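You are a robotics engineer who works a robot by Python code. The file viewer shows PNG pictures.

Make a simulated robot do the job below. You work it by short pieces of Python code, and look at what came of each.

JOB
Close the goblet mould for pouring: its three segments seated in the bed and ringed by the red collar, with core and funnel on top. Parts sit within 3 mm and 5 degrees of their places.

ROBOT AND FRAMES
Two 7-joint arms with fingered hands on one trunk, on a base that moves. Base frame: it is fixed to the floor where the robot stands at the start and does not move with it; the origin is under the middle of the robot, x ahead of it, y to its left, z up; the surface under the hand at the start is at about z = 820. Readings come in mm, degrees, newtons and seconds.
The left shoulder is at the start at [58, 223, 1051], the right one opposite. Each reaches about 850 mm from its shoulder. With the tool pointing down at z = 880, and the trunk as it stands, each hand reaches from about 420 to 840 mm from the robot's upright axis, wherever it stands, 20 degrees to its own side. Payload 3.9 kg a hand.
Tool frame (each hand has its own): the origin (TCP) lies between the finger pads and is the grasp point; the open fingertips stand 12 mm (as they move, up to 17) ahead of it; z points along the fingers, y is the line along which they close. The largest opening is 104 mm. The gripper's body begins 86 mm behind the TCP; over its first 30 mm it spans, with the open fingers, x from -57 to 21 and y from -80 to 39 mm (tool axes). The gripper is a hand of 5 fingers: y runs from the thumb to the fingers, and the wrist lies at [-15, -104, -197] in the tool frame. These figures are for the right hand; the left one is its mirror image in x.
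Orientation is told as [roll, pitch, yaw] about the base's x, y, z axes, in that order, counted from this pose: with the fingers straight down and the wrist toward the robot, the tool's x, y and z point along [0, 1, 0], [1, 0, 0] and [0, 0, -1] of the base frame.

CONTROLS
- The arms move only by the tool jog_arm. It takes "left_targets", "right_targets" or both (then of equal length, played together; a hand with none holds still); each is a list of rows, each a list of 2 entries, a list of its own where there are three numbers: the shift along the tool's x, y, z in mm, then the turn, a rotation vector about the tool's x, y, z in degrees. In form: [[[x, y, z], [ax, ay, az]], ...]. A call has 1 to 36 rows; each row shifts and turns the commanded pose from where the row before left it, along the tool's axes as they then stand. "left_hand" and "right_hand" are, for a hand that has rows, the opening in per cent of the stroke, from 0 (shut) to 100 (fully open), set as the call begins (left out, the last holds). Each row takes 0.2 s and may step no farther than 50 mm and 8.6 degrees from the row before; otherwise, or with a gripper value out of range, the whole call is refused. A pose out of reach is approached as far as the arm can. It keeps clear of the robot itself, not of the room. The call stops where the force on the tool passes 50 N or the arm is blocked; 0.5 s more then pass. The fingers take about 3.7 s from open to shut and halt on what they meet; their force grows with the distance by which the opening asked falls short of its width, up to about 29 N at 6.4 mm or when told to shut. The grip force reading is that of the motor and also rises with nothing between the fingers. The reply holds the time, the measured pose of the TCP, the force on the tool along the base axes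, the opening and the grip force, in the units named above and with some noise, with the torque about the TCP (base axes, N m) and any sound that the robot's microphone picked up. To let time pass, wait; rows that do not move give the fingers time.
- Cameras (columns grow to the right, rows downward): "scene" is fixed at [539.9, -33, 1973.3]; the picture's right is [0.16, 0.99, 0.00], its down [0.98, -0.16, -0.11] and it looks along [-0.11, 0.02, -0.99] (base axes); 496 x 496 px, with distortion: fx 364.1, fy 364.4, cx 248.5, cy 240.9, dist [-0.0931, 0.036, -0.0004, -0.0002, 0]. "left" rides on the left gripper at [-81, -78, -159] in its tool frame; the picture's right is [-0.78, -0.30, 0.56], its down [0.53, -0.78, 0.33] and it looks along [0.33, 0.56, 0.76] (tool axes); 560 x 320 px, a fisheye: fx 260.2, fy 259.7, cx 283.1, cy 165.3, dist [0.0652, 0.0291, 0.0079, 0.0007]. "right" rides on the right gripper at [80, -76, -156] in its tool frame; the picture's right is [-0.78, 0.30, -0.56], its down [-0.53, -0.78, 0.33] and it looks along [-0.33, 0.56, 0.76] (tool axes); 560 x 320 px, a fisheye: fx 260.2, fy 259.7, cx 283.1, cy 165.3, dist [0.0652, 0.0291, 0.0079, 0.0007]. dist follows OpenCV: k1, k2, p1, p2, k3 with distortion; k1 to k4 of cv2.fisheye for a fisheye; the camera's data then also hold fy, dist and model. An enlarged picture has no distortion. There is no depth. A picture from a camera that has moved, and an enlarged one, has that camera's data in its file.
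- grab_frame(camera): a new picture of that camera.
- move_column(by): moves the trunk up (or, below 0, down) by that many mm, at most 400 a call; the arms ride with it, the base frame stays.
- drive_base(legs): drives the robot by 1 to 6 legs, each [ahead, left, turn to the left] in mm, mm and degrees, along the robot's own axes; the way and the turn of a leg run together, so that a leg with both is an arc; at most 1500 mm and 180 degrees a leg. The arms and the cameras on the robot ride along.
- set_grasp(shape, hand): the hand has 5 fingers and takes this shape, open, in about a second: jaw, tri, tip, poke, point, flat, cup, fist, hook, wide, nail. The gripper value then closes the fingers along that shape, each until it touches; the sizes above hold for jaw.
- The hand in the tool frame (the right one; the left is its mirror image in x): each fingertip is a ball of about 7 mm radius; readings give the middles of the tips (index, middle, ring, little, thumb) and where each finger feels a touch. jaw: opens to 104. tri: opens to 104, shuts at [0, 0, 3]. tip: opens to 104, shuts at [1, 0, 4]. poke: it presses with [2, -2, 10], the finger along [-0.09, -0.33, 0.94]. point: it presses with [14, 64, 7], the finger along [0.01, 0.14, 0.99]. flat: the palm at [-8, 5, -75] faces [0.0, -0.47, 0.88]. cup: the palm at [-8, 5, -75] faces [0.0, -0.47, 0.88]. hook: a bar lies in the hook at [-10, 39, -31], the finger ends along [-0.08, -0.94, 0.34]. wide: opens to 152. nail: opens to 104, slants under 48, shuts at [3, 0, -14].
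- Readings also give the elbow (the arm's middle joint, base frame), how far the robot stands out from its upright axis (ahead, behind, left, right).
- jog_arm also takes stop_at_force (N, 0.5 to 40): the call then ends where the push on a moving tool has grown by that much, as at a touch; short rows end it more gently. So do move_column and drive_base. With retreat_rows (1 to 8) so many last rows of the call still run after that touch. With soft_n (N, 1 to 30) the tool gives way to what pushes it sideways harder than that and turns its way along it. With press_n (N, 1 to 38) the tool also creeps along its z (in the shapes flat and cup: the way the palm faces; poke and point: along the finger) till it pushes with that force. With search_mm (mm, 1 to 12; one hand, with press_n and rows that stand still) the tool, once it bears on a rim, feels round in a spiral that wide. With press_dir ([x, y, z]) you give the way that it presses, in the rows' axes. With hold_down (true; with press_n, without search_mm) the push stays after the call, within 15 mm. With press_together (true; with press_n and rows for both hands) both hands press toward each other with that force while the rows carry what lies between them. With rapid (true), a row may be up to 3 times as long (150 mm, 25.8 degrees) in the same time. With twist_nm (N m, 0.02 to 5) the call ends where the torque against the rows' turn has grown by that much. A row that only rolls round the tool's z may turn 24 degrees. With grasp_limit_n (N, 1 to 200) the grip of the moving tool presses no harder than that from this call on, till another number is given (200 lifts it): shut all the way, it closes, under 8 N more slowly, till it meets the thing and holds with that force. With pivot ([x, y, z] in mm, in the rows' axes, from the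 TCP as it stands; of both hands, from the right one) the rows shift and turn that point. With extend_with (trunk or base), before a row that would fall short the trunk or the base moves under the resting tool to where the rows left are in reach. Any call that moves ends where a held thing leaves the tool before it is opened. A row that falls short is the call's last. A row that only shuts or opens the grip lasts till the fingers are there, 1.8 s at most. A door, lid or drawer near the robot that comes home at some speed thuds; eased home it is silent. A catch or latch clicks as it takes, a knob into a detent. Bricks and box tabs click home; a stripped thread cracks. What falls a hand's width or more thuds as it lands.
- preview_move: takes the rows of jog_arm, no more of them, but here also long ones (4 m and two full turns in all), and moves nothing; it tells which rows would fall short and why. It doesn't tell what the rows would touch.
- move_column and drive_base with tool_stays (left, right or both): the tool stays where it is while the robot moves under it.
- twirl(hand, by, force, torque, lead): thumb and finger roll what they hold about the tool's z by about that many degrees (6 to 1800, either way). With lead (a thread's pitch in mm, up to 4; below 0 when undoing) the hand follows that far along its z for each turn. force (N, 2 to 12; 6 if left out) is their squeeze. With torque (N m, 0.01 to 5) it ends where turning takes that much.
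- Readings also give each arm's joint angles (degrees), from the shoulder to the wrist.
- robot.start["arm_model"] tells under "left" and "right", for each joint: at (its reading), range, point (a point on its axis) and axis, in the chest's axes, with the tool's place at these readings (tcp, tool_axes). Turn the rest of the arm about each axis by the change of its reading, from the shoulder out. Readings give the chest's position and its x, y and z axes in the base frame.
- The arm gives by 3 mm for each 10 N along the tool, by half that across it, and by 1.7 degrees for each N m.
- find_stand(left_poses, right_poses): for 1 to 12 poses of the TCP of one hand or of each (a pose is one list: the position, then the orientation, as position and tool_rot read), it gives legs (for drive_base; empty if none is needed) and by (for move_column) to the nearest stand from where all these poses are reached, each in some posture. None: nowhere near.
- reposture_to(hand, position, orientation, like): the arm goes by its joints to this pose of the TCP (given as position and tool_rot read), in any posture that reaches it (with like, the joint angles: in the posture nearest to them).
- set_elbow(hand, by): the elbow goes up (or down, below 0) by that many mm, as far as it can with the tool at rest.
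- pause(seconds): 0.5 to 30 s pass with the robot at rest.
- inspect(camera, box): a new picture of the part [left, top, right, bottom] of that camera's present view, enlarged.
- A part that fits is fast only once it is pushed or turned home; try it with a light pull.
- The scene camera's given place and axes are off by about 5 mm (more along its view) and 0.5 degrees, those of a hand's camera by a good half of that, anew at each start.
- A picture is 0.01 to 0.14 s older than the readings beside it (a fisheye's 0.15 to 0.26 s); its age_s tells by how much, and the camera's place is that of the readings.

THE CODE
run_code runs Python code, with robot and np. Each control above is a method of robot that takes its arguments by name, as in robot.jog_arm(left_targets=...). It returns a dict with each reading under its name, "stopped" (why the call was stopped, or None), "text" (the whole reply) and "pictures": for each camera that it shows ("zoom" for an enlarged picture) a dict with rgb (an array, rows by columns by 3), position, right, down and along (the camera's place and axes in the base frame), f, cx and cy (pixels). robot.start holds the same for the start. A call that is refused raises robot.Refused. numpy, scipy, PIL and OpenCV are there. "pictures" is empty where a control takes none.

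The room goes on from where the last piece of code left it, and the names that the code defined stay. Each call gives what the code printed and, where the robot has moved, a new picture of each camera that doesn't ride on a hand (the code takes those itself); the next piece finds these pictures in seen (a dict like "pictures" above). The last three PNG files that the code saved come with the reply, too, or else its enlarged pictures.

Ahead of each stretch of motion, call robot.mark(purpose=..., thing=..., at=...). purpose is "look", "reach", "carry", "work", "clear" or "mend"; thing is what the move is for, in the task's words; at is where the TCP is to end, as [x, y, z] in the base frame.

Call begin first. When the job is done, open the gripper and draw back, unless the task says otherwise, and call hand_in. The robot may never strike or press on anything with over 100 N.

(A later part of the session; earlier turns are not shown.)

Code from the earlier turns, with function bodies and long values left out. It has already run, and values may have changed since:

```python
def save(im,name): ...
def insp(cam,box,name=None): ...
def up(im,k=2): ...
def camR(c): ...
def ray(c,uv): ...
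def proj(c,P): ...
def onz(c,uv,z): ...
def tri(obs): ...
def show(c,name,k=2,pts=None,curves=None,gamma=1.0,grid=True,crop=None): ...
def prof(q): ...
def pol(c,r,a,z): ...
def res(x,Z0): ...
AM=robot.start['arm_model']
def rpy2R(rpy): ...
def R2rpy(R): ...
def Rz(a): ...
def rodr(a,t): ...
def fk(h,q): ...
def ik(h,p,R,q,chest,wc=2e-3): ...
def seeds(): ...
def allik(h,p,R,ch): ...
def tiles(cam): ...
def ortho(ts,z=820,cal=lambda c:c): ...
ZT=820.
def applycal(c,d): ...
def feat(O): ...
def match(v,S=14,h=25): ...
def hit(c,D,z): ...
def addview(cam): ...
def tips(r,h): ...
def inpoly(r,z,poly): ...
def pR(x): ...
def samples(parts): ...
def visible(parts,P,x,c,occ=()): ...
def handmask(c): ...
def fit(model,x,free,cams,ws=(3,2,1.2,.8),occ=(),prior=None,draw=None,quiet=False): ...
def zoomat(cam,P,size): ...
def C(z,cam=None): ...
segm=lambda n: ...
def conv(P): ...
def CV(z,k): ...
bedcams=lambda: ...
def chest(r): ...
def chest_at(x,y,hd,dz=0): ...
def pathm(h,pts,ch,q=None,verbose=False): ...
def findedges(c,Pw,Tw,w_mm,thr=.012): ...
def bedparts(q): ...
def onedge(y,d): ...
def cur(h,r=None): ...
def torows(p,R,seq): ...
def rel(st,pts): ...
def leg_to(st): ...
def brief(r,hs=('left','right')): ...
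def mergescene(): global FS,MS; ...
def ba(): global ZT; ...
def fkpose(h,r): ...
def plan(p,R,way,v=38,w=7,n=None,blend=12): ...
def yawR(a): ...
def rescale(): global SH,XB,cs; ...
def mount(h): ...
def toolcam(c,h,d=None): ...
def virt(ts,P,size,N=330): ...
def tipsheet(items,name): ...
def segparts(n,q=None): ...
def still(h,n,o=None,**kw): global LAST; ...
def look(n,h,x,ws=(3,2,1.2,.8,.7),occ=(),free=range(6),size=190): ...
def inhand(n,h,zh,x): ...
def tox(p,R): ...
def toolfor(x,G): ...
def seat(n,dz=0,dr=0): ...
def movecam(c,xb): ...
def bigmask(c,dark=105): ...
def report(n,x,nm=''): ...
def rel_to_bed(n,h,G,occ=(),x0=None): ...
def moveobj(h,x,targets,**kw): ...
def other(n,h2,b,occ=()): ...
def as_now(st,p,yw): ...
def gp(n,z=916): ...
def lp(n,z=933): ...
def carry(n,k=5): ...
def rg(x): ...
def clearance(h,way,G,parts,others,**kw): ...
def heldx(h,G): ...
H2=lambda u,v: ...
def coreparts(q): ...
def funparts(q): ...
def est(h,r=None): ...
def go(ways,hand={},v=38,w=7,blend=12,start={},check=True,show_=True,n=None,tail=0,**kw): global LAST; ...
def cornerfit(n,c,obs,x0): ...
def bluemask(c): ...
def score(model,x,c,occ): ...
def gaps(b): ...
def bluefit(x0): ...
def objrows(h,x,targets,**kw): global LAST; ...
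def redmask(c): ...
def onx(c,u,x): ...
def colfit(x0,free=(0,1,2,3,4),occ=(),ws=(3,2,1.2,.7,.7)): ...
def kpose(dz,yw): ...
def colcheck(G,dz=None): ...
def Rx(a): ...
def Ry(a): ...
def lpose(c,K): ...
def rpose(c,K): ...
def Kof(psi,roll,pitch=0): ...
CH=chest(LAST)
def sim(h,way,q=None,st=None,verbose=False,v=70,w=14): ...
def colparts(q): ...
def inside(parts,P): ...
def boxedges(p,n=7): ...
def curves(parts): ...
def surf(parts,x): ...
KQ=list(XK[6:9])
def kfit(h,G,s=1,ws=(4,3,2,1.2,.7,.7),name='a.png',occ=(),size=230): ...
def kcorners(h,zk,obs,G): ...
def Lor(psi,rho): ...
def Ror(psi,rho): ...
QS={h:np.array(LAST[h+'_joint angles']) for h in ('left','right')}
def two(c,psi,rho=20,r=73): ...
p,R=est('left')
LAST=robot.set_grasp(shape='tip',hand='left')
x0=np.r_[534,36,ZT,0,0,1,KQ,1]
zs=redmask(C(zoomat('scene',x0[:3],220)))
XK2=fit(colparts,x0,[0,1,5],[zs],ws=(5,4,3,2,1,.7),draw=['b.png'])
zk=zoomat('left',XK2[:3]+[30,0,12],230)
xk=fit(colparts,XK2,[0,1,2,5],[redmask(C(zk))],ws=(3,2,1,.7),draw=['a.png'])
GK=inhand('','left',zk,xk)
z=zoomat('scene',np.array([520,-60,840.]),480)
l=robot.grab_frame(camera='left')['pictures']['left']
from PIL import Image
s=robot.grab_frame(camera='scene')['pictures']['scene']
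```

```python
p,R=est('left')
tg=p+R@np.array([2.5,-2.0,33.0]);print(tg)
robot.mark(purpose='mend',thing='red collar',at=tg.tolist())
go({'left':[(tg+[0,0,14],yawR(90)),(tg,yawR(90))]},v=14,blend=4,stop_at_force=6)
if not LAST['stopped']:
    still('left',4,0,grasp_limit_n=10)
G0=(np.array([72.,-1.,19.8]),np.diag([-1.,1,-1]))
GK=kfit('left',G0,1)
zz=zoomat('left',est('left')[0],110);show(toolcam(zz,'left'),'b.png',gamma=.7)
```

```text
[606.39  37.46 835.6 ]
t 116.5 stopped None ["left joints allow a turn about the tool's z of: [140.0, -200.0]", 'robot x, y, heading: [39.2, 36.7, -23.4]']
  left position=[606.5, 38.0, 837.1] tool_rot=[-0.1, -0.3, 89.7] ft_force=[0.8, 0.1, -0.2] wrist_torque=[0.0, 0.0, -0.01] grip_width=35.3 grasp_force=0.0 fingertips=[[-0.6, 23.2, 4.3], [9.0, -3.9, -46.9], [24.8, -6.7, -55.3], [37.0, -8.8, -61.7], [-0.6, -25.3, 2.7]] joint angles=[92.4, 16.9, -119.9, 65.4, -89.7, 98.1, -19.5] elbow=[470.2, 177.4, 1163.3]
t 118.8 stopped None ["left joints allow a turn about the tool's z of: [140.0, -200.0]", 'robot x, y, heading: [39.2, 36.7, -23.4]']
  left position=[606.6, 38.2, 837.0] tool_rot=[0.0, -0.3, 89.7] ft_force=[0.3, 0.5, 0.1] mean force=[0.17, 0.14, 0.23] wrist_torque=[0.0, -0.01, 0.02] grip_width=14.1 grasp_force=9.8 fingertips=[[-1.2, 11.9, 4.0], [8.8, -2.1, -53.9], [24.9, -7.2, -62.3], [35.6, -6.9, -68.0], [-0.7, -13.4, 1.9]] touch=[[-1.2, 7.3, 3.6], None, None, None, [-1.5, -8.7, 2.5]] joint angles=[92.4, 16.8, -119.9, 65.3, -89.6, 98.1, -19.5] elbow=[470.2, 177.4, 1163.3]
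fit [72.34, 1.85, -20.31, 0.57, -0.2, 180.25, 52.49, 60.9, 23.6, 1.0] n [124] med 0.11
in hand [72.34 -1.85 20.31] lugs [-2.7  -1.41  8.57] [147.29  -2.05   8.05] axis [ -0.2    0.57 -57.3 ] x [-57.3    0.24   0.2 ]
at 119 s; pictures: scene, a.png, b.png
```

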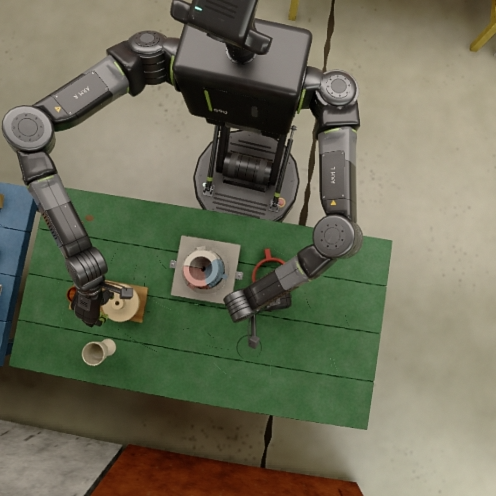

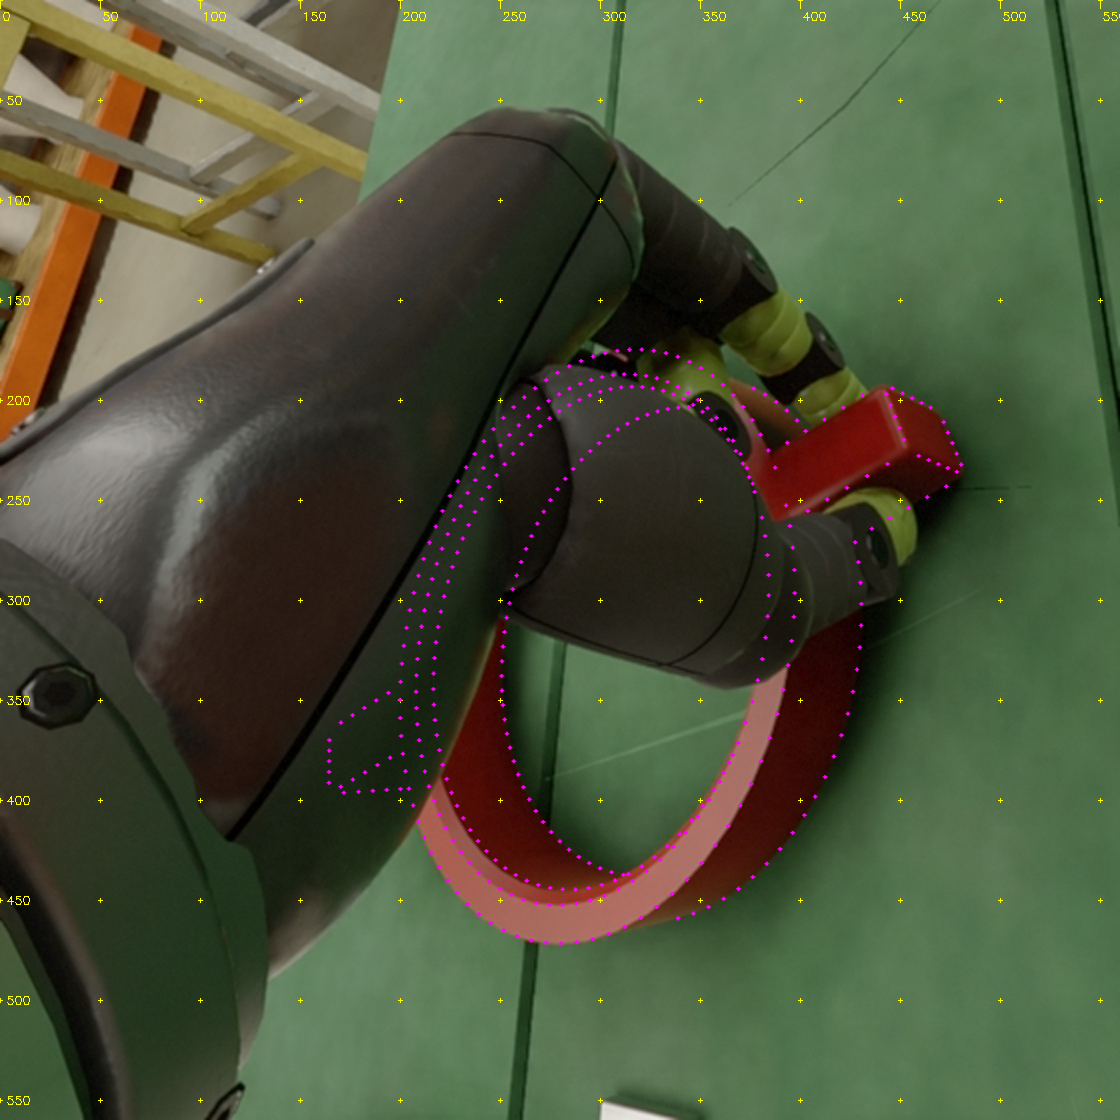

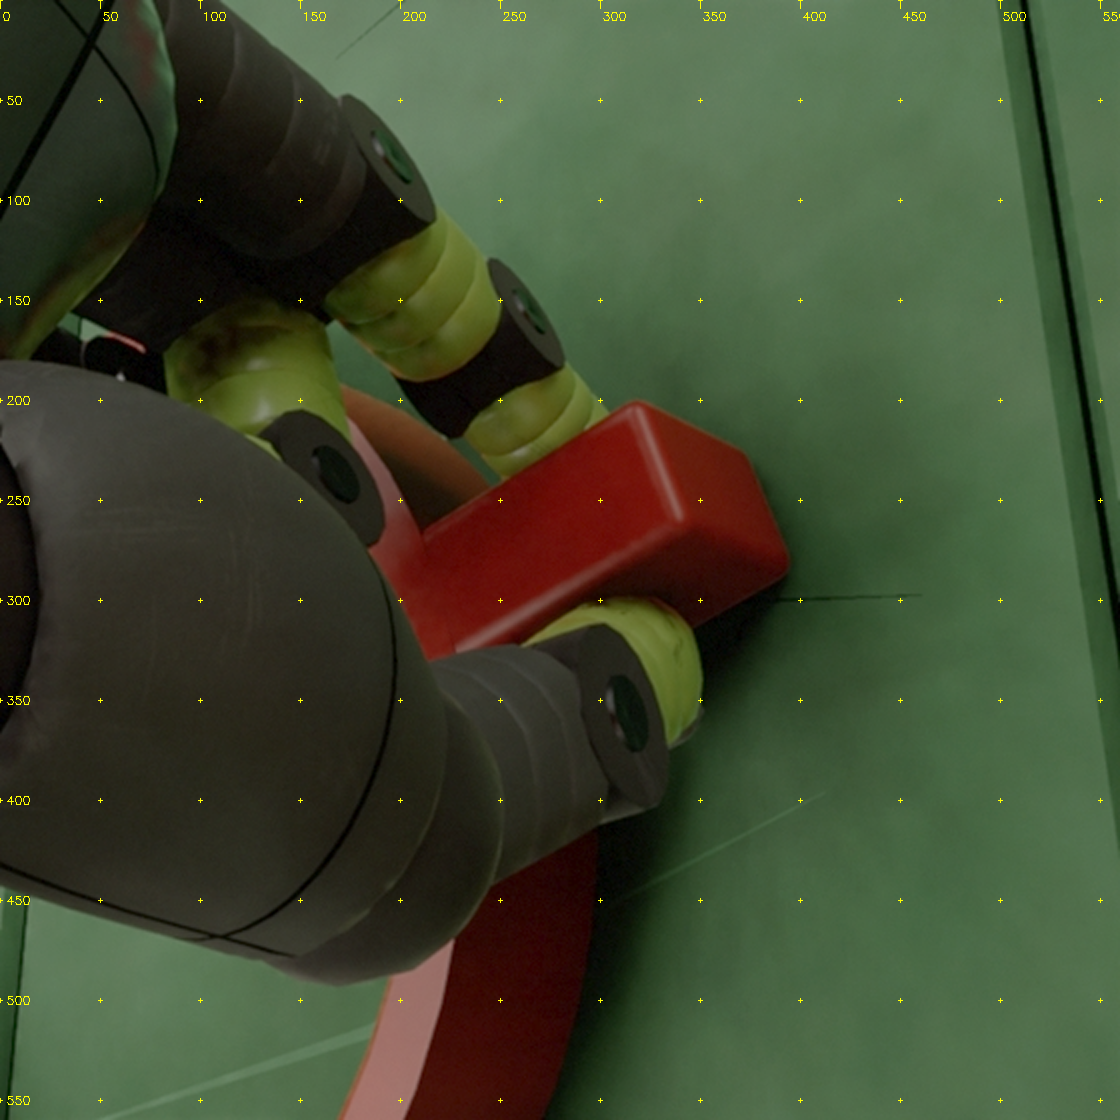

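```python
def sync():
    global QS,CH
    QS={h:np.array(LAST[h+'_joint angles']) for h in ('left','right')}
    CH=(np.array(LAST['chest position']),np.array(LAST['chest axes']).T)
sync()
for xx in (560,575,590):
  for rho in (35,45):
    way=[(np.array([(xx+606)/2,38,935.]),Lor(90,rho)),(np.array([xx,38,992.]),Lor(90,rho)),(np.array([xx,12,992.]),Lor(45,rho)),(np.array([xx,12,992.]),Lor(0,rho))]
    for th in (80,60,40,20,0):
        way.append((np.array([xx,12+162*np.cos(np.radians(th)),823+162*np.sin(np.radians(th))+12*np.cos(np.radians(th))]),Lor(0,20+(rho-20)*th/90)))
    print(xx,rho,sim('left',way))
sim('left',way,verbose=True)
```

```text
560 35 (15, array([   5.37,   70.43,  -23.88,  120.39, -146.66,   51.63, -101.46]))
560 45 (9, array([   3.4 ,   68.76,  -20.85,  120.4 , -146.35,   52.7 , -103.51]))
575 35 (16, array([  17.35,   73.7 ,  -37.14,  117.45, -145.5 ,   48.29,  -98.29]))
575 45 (10, array([  10.7 ,   70.51,  -28.2 ,  117.45, -144.8 ,   50.61, -102.68]))
590 35 (16, array([  21.57,   72.79,  -39.99,  114.43, -143.37,   47.68, -100.62]))
590 45 (11, array([  13.91,   69.2 ,  -29.57,  114.43, -142.78,   50.5 , -105.59]))
[606.  38. 845.] [  95.   17. -123.   69.  -89.   96.  -15.] 0.0 el [ 471.  180. 1180.] wr [ 577.  -67. 1040.]
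[604.  38. 870.] [  99.   18. -124.   81.  -95.   96.   -1.] 0.0 el [ 471.  191. 1202.] wr [ 537.  -66. 1056.]
[601.  38. 900.] [ 103.   18. -127.   91. -102.   97.   15.] 0.0 el [ 468.  190. 1225.] wr [ 492.  -66. 1065.]
[598.  38. 930.] [ 107.   15. -130.   98. -107.  100.   29.] 0.0 el [ 463.  178. 1244.] wr [ 453.  -66. 1064.]
[590.  38. 992.] [ 117.   15. -132.  103. -100.  100.   29.] 0.0 el [ 447.  180. 1298.] wr [ 440.  -66. 1121.]
[590.  30. 992.] [ 116.   21. -130.  112. -113.   99.   23.] 0.0 el [ 453.  213. 1292.] wr [ 419.  -35. 1121.]
[590.  22. 992.] [ 115.   28. -127.  119. -127.   96.   14.] 0.0 el [ 458.  254. 1278.] wr [ 409.   -0. 1121.]
[590.  14. 992.] [ 112.   37. -125.  124. -139.   90.    2.] 0.0 el [ 457.  301. 1258.] wr [ 409.   36. 1121.]
[590.  12. 992.] [ 107.   48. -119.  127. -150.   80.  -14.] 0.0 el [ 446.  360. 1224.] wr [ 419.   76. 1121.]
[590.  12. 992.] [  91.   60. -100.  126. -153.   67.  -37.] 0.0 el [ 421.  414. 1168.] wr [ 439.  115. 1121.]
[590.  12. 992.] [  79.   66.  -85.  123. -146.   52.  -58.] 0.0 el [ 398.  442. 1141.] wr [ 468.  148. 1121.]
[590.  45. 983.] [  68.   71.  -73.  121. -135.   45.  -79.] 0.0 el [ 373.  468. 1130.] wr [ 486.  187. 1120.]
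[590. 108. 958.] [  57.   78.  -64.  121. -130.   45.  -90.] 0.0 el [ 339.  497. 1135.] wr [ 486.  232. 1111.]
[590. 153. 908.] [  43.   81.  -56.  119. -134.   43.  -95.] 0.0 el [ 322.  508. 1130.] wr [ 486.  258. 1075.]
[590. 171. 854.] [  23.   75.  -40.  116. -141.   47. -100.] 0.0 el [ 315.  502. 1088.] wr [ 486.  258. 1031.]
[590. 174. 835.] [  14.   69.  -30.  114. -143.   51. -106.] 0.0 el [ 305.  496. 1056.] wr [ 486.  255. 1015.]
at 119 s; pictures: none, as the robot has not moved
```

```python
PV=np.array([-1.,-1.4,7.])   # pivot point in tool frame (camera gauge)
def pivotG(G,a):
    Q=Ry(-a);return (PV+Q@(G[0]-PV),Q@G[1])
def pinchat(G):
    u=G[1].T@(PV-G[0]);d=-G[1][:,0]
    print('pinch in collar frame',u,'swing from tool x %.1f'%np.degrees(np.arctan2(d[2],d[0])),'side %.1f'%np.degrees(np.arcsin(d[1])));return u
pinchat(GK)
robot.mark(purpose='mend',thing='red collar',at=[580,30,975])
go({'left':[(np.array([588,36,930.]),Lor(90,33)),(np.array([580,34,972.]),Lor(90,35))]},v=16,w=5,tail=2)
GK=kfit('left',pivotG(GK,26),1,ws=(6,4,3,2,1.2,.7,.7));pinchat(GK);print(heldx('left',GK))
zz=zoomat('left',est('left')[0],110);show(toolcam(zz,'left'),'b.png',gamma=.7)
```

```text
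pinch in collar frame [73.29 -0.   13.57] swing from tool x -0.2 side -0.2
t 122.0 stopped None ["left joints allow a turn about the tool's z of: [100.0, -180.0]", 'robot x, y, heading: [39.2, 36.7, -23.4]']
  left position=[579.3, 34.6, 971.5] tool_rot=[-35.4, 0.2, 90.3] ft_force=[0.6, -0.7, -1.1] mean force=[0.08, 0.01, -1.6] wrist_torque=[0.01, -0.04, -0.01] grip_width=14.0 grasp_force=10.3 fingertips=[[-1.2, 11.9, 4.0], [7.8, -1.5, -59.2], [25.6, -4.5, -66.4], [36.5, -5.8, -70.2], [-0.7, -13.4, 1.9]] touch=[[-0.7, 7.2, 3.5], None, None, None, [-0.9, -9.0, 2.1]] joint angles=[110.2, 19.7, -122.4, 100.9, -100.6, 105.3, 21.6] elbow=[460.1, 202.6, 1264.6]
fit [59.22, 1.78, -49.84, 1.61, 25.16, -179.85, 52.49, 60.9, 23.6, 1.0] n [155] med 0.13
in hand [59.22 -1.78 49.84] lugs [-3.56 -0.8   7.1 ] [132.21  -2.1   70.86] axis [ 24.36   1.56 -51.84] x [-51.86   0.49 -24.36]
pinch in collar frame [72.72 -0.61 13.17] swing from tool x 25.2 side -0.5
[559.7   32.69 896.99  -1.73 -60.55   0.05]
at 122 s; pictures: scene, a.png, b.png
```

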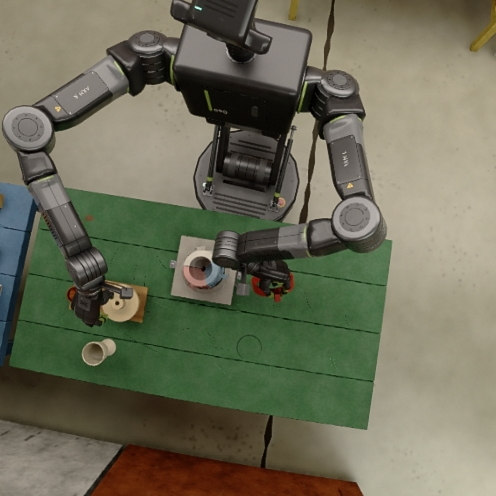

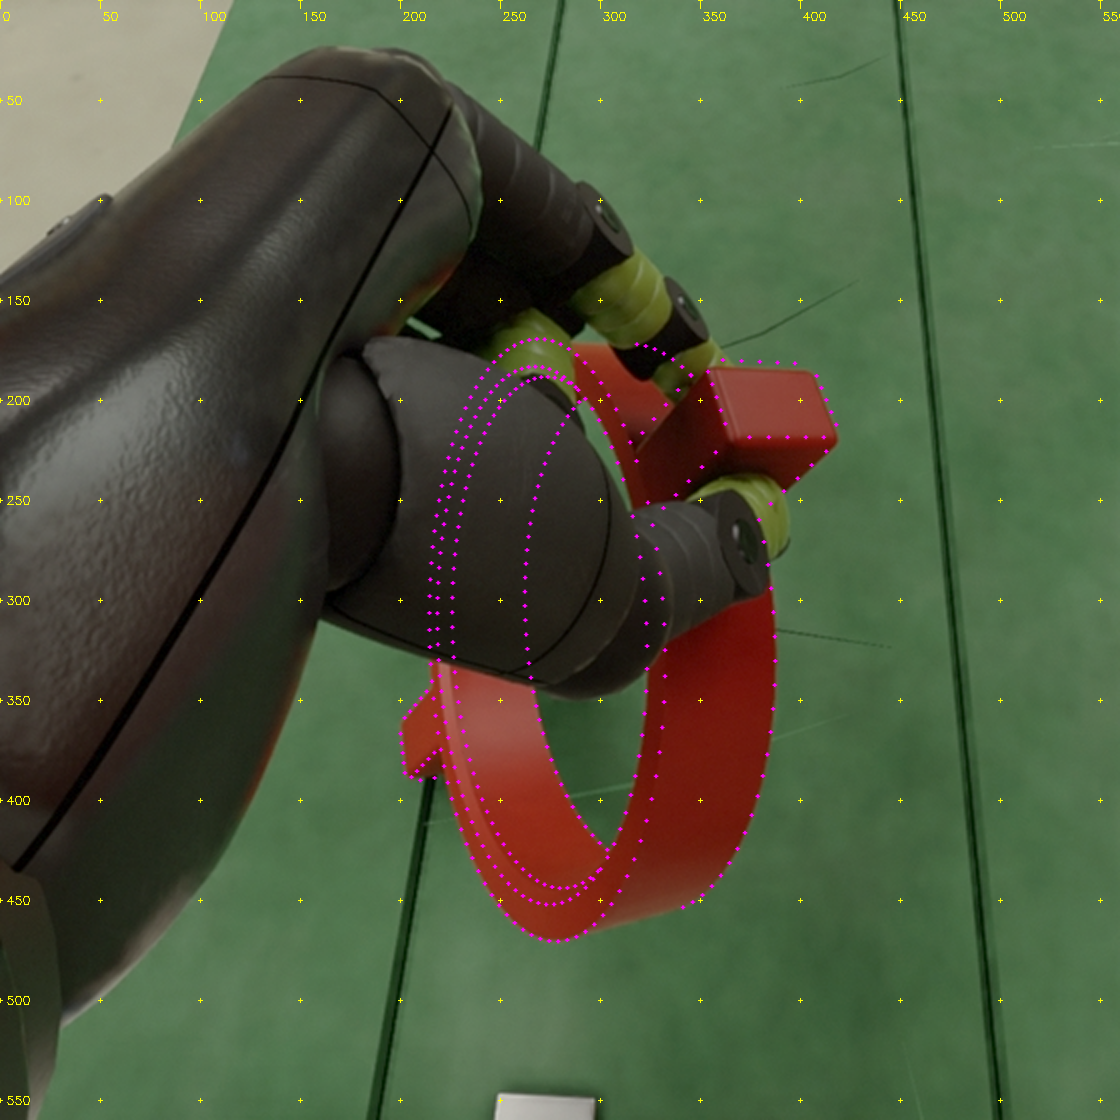

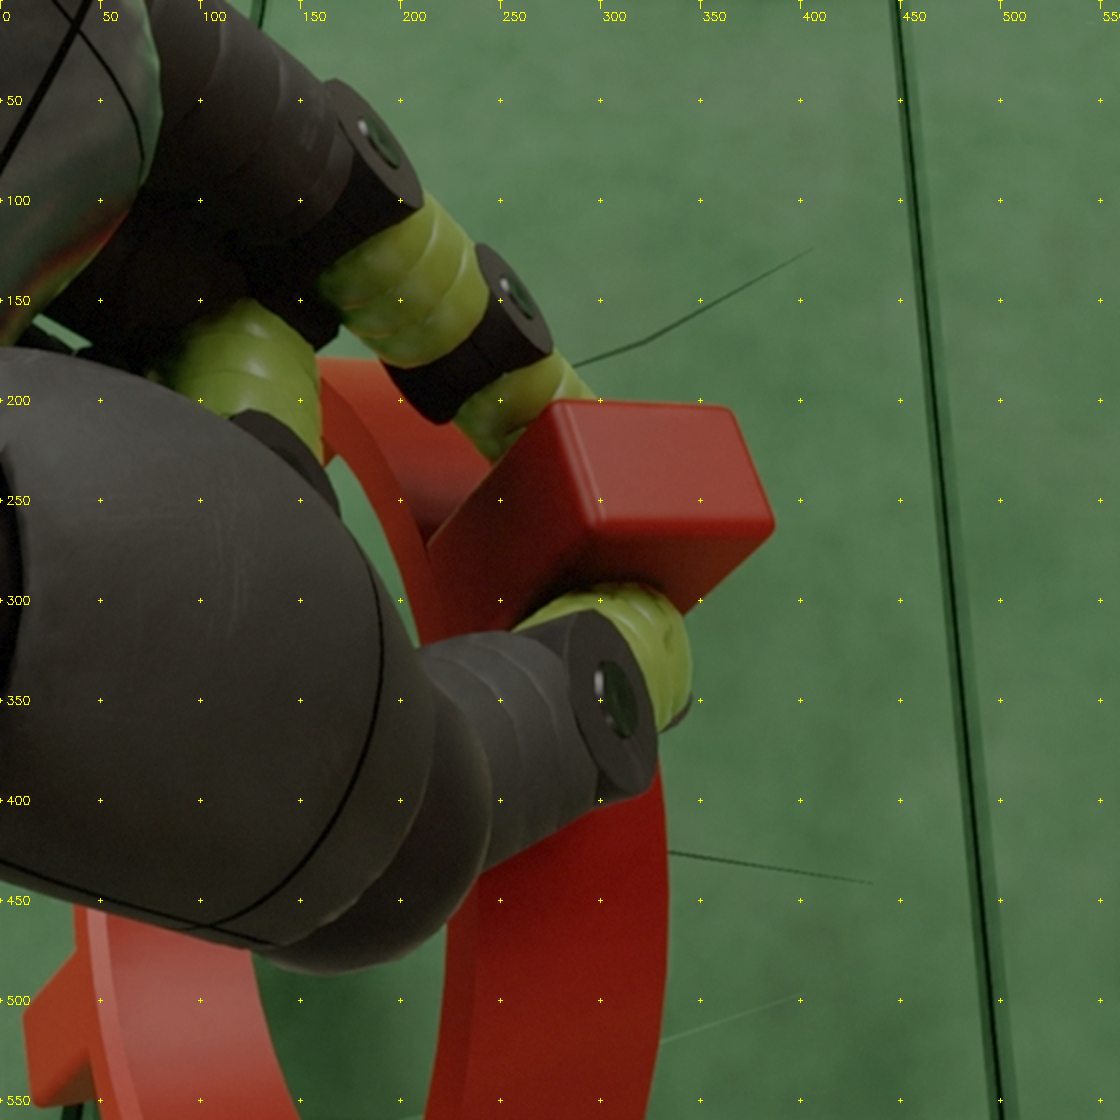

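```python
robot.mark(purpose='mend',thing='red collar',at=[572,25,994])
go({'left':[(np.array([580,33,993.]),Lor(84,35)),(np.array([578,28,995.]),Lor(42,35)),(np.array([572,25,994.]),Lor(0,35))]},v=12,w=6.5,blend=5,tail=2)
Gs=GK
zk=zoomat('left',est('left')[0]+[0,-15,-70],260);tc=toolcam(zk,'left')
def gpts(G,s=1): return samples(colparts(list(KQ)+[s]))[0]@G[1].T+G[0]
show(tc,'b.png',gamma=.7,pts=proj(tc,gpts(pivotG(GK,8))))
GK2=kfit('left',pivotG(GK,8),1,ws=(8,6,4,3,2,1.2,.7,.7));pinchat(GK2);print(heldx('left',GK2))
```

```text
t 126.6 stopped None ["left joints allow a turn about the tool's z of: [120.0, -360.0]", 'robot x, y, heading: [39.2, 36.7, -23.4]']
  left position=[571.4, 23.9, 992.8] tool_rot=[-34.9, 0.3, -0.1] ft_force=[-0.9, -1.0, -1.8] mean force=[0.04, 0.03, -1.77] wrist_torque=[0.02, 0.0, -0.02] grip_width=12.1 grasp_force=9.8 fingertips=[[-2.2, 10.1, 3.8], [7.8, -1.5, -59.2], [25.6, -4.5, -66.4], [36.5, -5.8, -70.2], [-1.0, -14.5, 2.6]] touch=[[-1.9, 7.1, 4.1], None, None, None, [-0.1, -8.4, 3.4]] joint angles=[115.8, 63.0, -123.6, 123.9, -135.1, 44.8, -61.6] elbow=[397.8, 435.1, 1229.8]
fit [53.61, 1.68, -70.88, 4.1, 37.46, -178.74, 52.49, 60.9, 23.6, 1.0] n [39] med 0.15
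in hand [53.61 -1.68 70.88] lugs [ 1.34  2.45 15.93] [120.47  -4.22 106.83] axis [ 34.82   3.81 -45.35] x [-45.51   2.55 -34.72]
pinch in collar frame [82.1  -4.54 17.39] swing from tool x 37.3 side -2.5
[570.52  28.68 906.04 -72.26   5.19 -90.19]
at 127 s; pictures: scene, b.png, a.png
```

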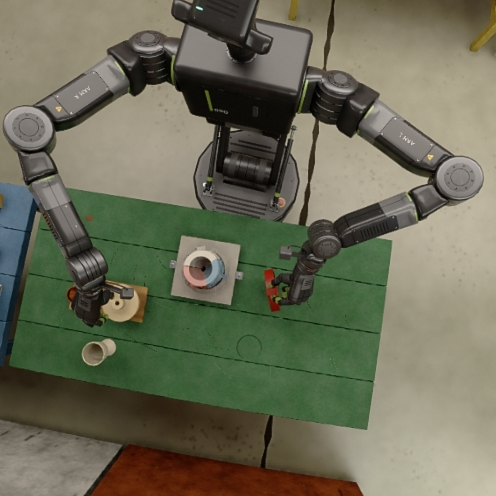

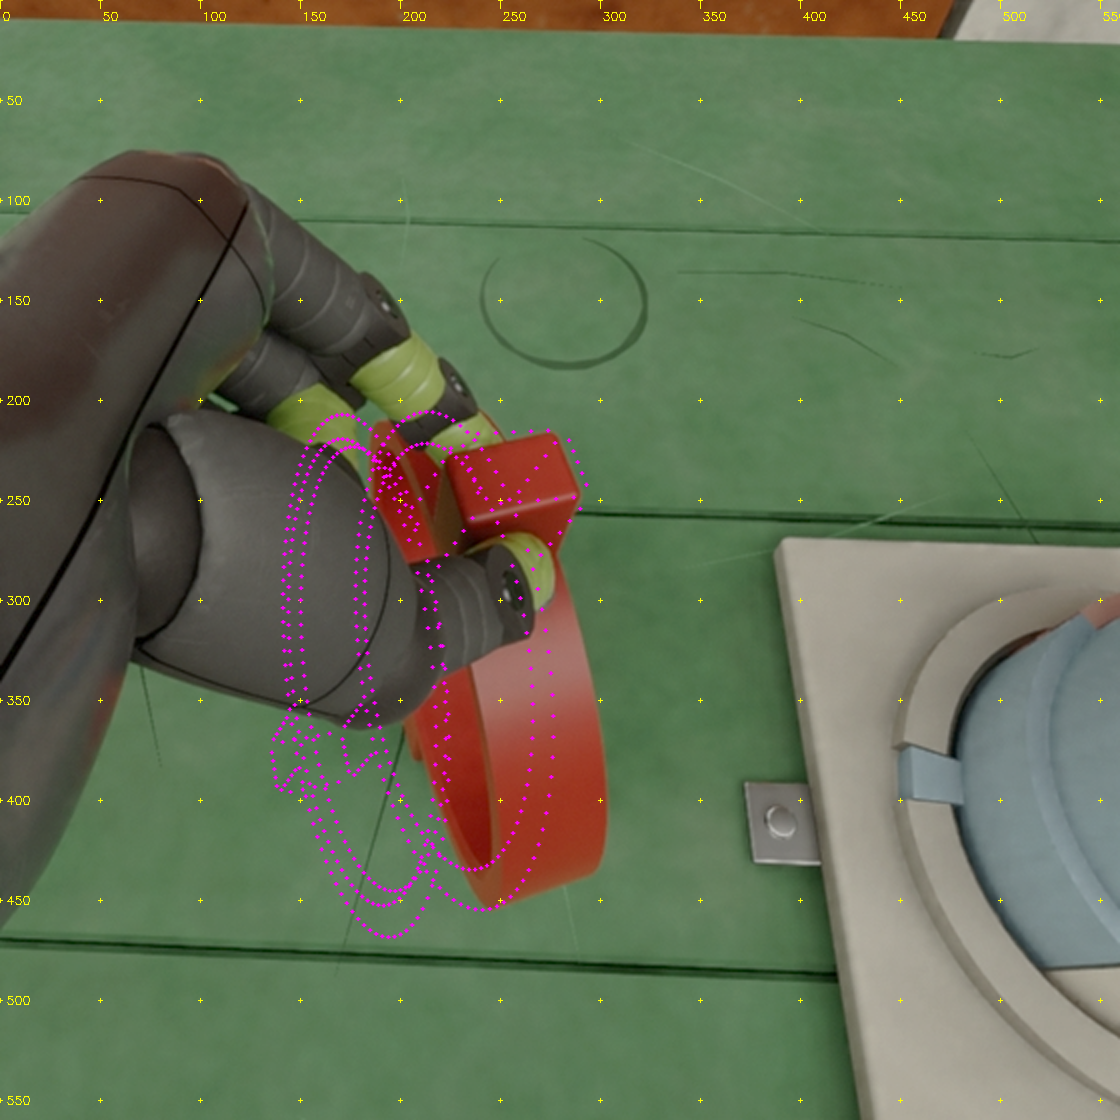

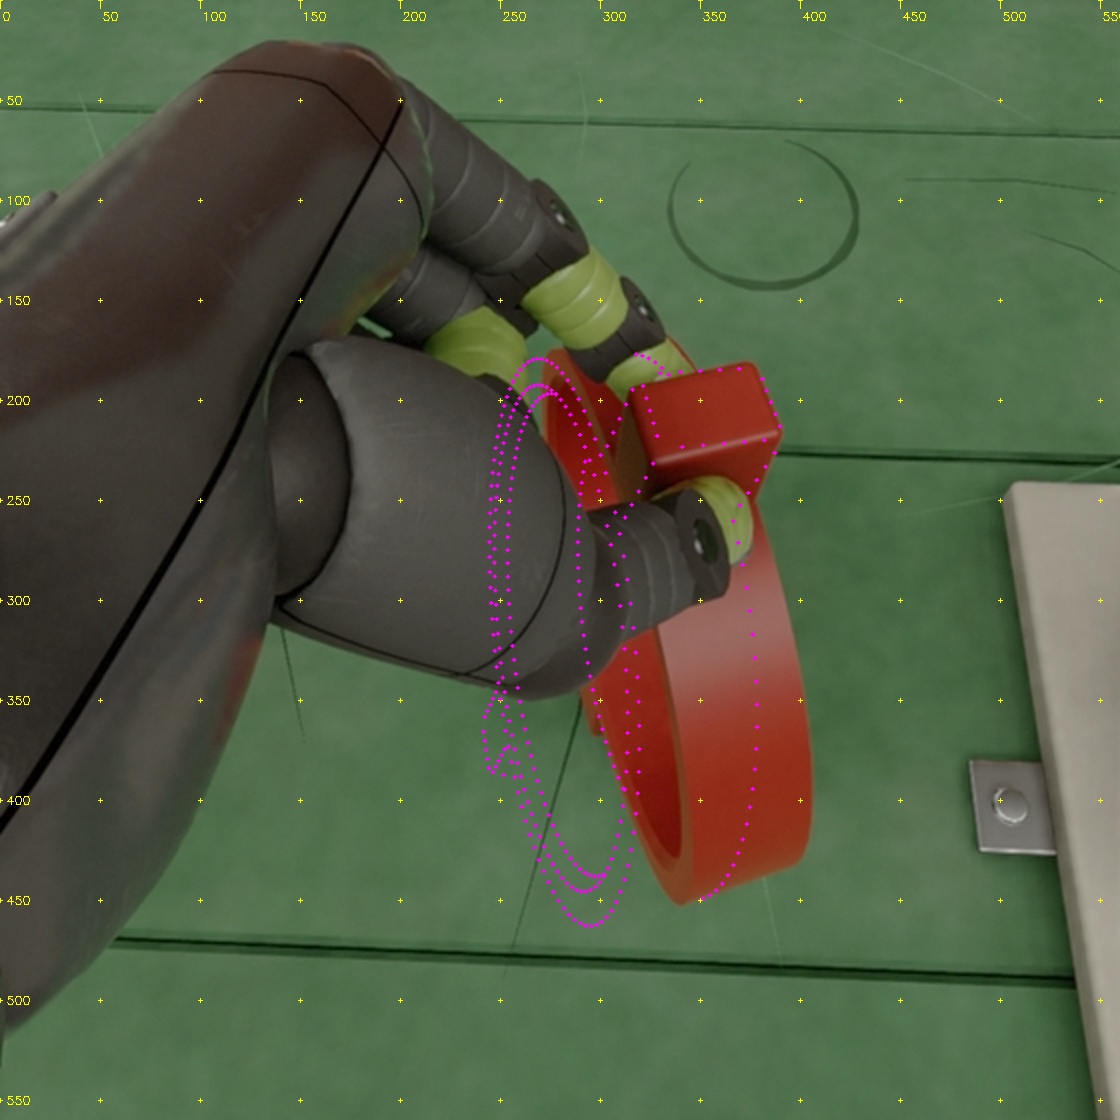

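```python
def kscore(c,x,s,w=1.0):
    parts=colparts(list(KQ)+[s]);P,T=samples(parts);R=pR(x)
    e,n,ok,sc=findedges(c,P@R.T+x[:3],T@R.T,w);v=visible(parts,P,x,c,());return int((ok&v).sum())
def kmulti(h,Gs,s=1,name='a.png',size=240,ws=(6,4,3,2,1.2,.7,.7)):
    x0=heldx(h,Gs[len(Gs)//2]);zk=zoomat(h,x0[:3]+pR(x0)@[0,0,12],size);tc=redmask(toolcam(zk,h));res=[]
    for G in Gs:
        T=G[1].T;c=dict(tc);c['position']=T@tc['position'];c['right'],c['down'],c['along']=(T@camR(tc)).T
        x=fit(colparts,np.r_[tox(T@G[0],T@G[1]),KQ,s],range(6),[c],ws=ws,prior=.1,quiet=True)
        res.append((kscore(c,x,s),(T.T@x[:3],T.T@pR(x)),c,x))
    print('scores',[r[0] for r in res]);b=max(res,key=lambda r:r[0])
    fit(colparts,b[3],range(6),[b[2]],ws=(.7,),prior=.1,draw=[name]);return b[1]
GK2=kmulti('left',[pivotG(GK,a) for a in (16,20,24,28,32)]);pinchat(GK2);xk=heldx('left',GK2);print(xk)
print('lower lug corners',np.array([[-89.5,a,b] for a in (-7.6,7.6) for b in (0,23.6)])@pR(xk).T+xk[:3])
```

```text
scores [98, 136, 136, 72, 74]
fit [-78.66, -0.61, -24.7, 1.53, -3.29, -0.1, 52.49, 60.9, 23.6, 1.0] n [141] med 0.07
pinch in collar frame [75.36 -0.03 14.73] swing from tool x 48.4 side -0.4
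[570.24  14.54 913.12 -83.33   0.11 -89.49]
lower lug corners [[561.73  24.94 824.31]
 [561.77  48.38 827.05]
 [576.93  24.94 824.16]
 [576.96  48.38 826.9 ]]
at 127 s; pictures: a.png
```

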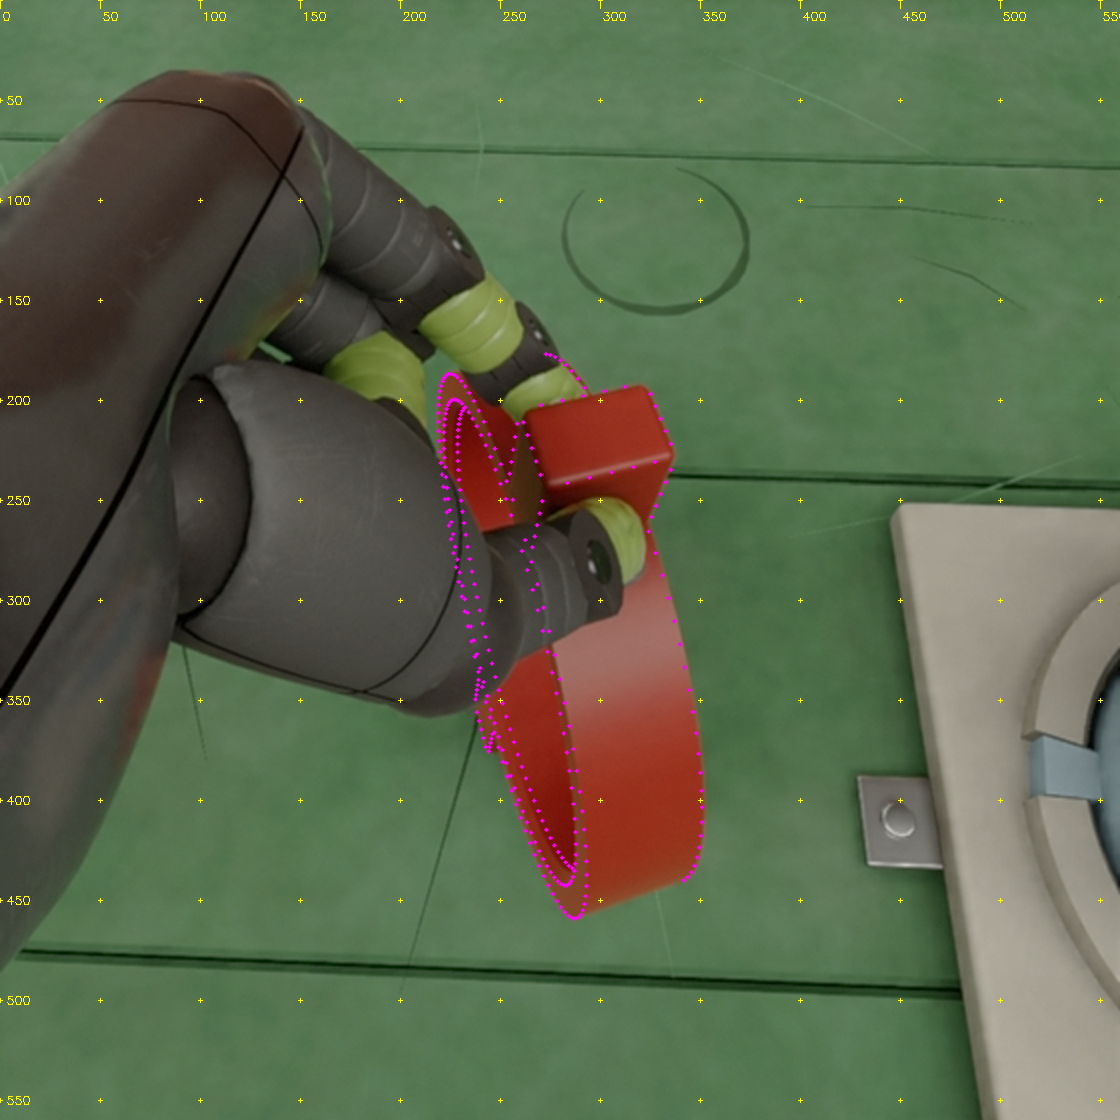

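```python
GK=GK2
p,R=est('left')
robot.mark(purpose='mend',thing='red collar',at=[570,-8,986])
go({'left':[(p+[-1,-32,-3],R)]},v=9)
p,R=est('left')
d=R.T@np.array([0,0,-1.])
LAST=robot.jog_arm(left_targets=[[(d*0.8).tolist(),[0,0,0]]]*3+[[[0,0,0],[0,0,0]]]*3,press_n=2,press_dir=d.tolist());brief(LAST,['left'])
GK=kmulti('left',[pivotG(GK,a) for a in (-3,0,3,6)]);pinchat(GK);xk=heldx('left',GK);print(xk)
print('lower lug corners',np.array([[-89.5,a,b] for a in (-7.6,7.6) for b in (0,23.6)])@pR(xk).T+xk[:3])
```

```text
t 128.1 stopped None ["left joints allow a turn about the tool's z of: [140.0, -360.0]", 'robot x, y, heading: [39.2, 36.7, -23.4]']
  left position=[569.8, -6.6, 991.0] tool_rot=[-34.9, 0.3, -0.1] ft_force=[0.6, 1.6, -1.3] wrist_torque=[0.02, 0.0, 0.02] grip_width=12.0 grasp_force=10.7 fingertips=[[-2.2, 10.1, 3.8], [7.8, -1.5, -59.2], [25.6, -4.5, -66.4], [36.5, -5.8, -70.2], [-1.0, -14.5, 2.6]] touch=[[-2.1, 6.5, 3.7], None, None, None, [-1.1, -8.9, 3.0]] joint angles=[113.0, 57.0, -121.0, 122.2, -136.8, 47.2, -56.6] elbow=[420.9, 405.4, 1233.7]
t 129.6 stopped None ["left joints allow a turn about the tool's z of: [140.0, -360.0]", 'robot x, y, heading: [39.2, 36.7, -23.4]']
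  left position=[571.1, -6.7, 986.9] tool_rot=[-34.9, 0.2, -0.1] ft_force=[-0.6, -0.1, 2.3] mean force=[-0.28, -0.06, 1.27] wrist_torque=[-0.03, 0.03, -0.04] grip_width=12.3 grasp_force=9.7 fingertips=[[-1.4, 10.9, 3.8], [7.8, -1.5, -59.2], [25.6, -4.5, -66.4], [36.5, -5.8, -70.2], [-2.0, -15.3, 3.7]] touch=[[-1.1, 7.1, 4.6], None, None, None, [-2.2, -8.9, 3.4]] joint angles=[112.2, 57.0, -121.0, 122.0, -137.7, 46.9, -56.1] elbow=[418.8, 407.5, 1232.8]
scores [133, 134, 134, 69]
fit [-82.08, -0.47, -19.73, 0.82, 1.17, 0.21, 52.49, 60.9, 23.6, 1.0] n [133] med 0.15
pinch in collar frame [77.11 -0.92 15.9 ] swing from tool x 47.3 side -0.7
[569.48 -17.89 901.99 -82.18  -0.97 -88.59]
lower lug corners [[560.59  -5.84 813.42]
 [560.32  17.54 816.63]
 [575.79  -5.64 813.23]
 [575.51  17.74 816.44]]
at 130 s; pictures: scene, a.png
```

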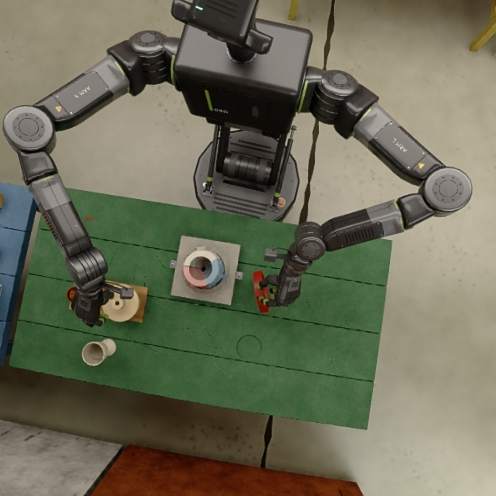

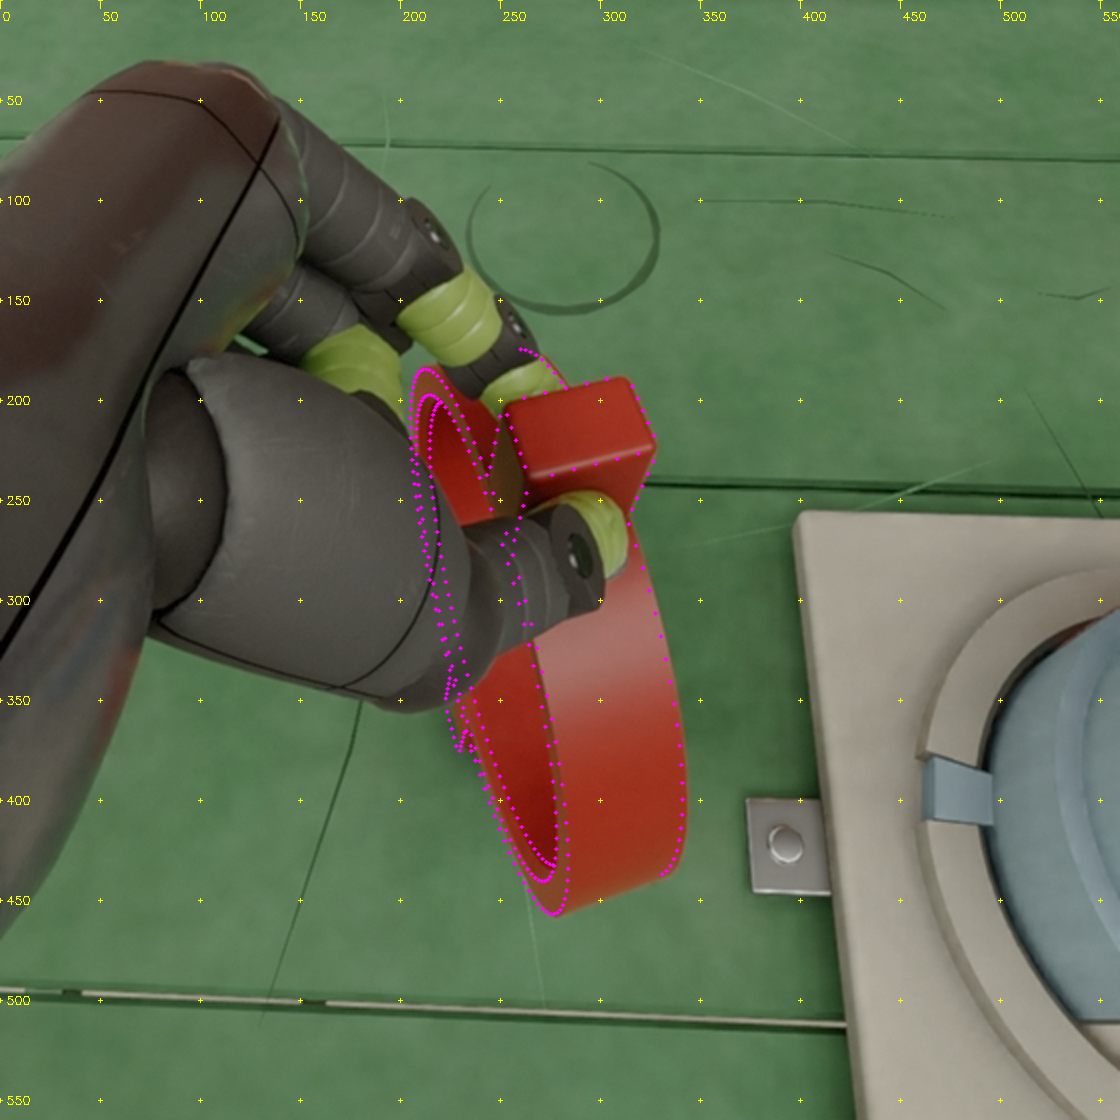

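```python
def arcp(th,a=166.,b=15.5):
    t=np.radians(th);o=0
    if th>90: b=b-23.6;o=23.6
    return np.array([0,o-a*np.cos(t)+b*np.sin(t),a*np.sin(t)+b*np.cos(t)])
p,R=est('left');d=R.T@np.array([0,0,-1.])
ths=[83.5,86,89.5,93.5,97.5,101.5,105.5,110,114.5,119,123,125]
seq=[(p+arcp(t)-arcp(82.2)+[0,0,.3],R) for t in ths]
robot.mark(purpose='mend',thing='red collar',at=[570,185,837])
LAST=robot.jog_arm(left_targets=torows(p,R,seq)+[[[0,0,0],[0,0,0]]],press_n=1.5,press_dir=d.tolist());brief(LAST,['left']);print(seq[-1][0])
GK3=kmulti('left',[pivotG(GK,a) for a in (25,31,35,39,43,47)]);pinchat(GK3);xk=heldx('left',GK3);print(xk)
print('lower lug corners',np.array([[-89.5,a,b] for a in (-7.6,7.6) for b in (0,23.6)])@pR(xk).T+xk[:3])
```

```text
t 132.8 stopped None ["left joints allow a turn about the tool's z of: [20.0, -310.0]", 'robot x, y, heading: [39.2, 36.7, -23.4]']
  left position=[571.8, 112.4, 974.8] tool_rot=[-35.0, 0.3, 0.0] ft_force=[1.1, 0.1, -1.3] wrist_torque=[-0.03, 0.02, -0.01] grip_width=12.0 grasp_force=10.4 fingertips=[[-1.9, 12.2, 3.8], [7.8, -1.5, -59.2], [25.6, -4.5, -66.4], [36.5, -5.8, -70.2], [-0.9, -14.6, 3.4]] touch=[[-1.1, 6.4, 3.8], None, None, None, [-0.8, -8.9, 2.9]] joint angles=[115.9, 81.2, -125.2, 125.8, -130.2, 39.3, -80.6] elbow=[331.4, 503.8, 1190.0]
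[571.1  112.65 961.26]
scores [29, 197, 197, 132, 59, 53]
fit [-81.03, -2.05, -21.04, -1.33, -3.34, 0.05, 52.49, 60.9, 23.6, 1.0] n [198] med 0.07
pinch in collar frame [75.34  0.24 14.31] swing from tool x 81.6 side -0.7
[ 568.5    63.04  908.11 -116.58    1.05  -89.86]
lower lug corners [[559.52  23.11 828.15]
 [559.71  44.21 817.59]
 [574.71  22.9  827.99]
 [574.9   44.   817.43]]
at 133 s; pictures: scene, a.png
```

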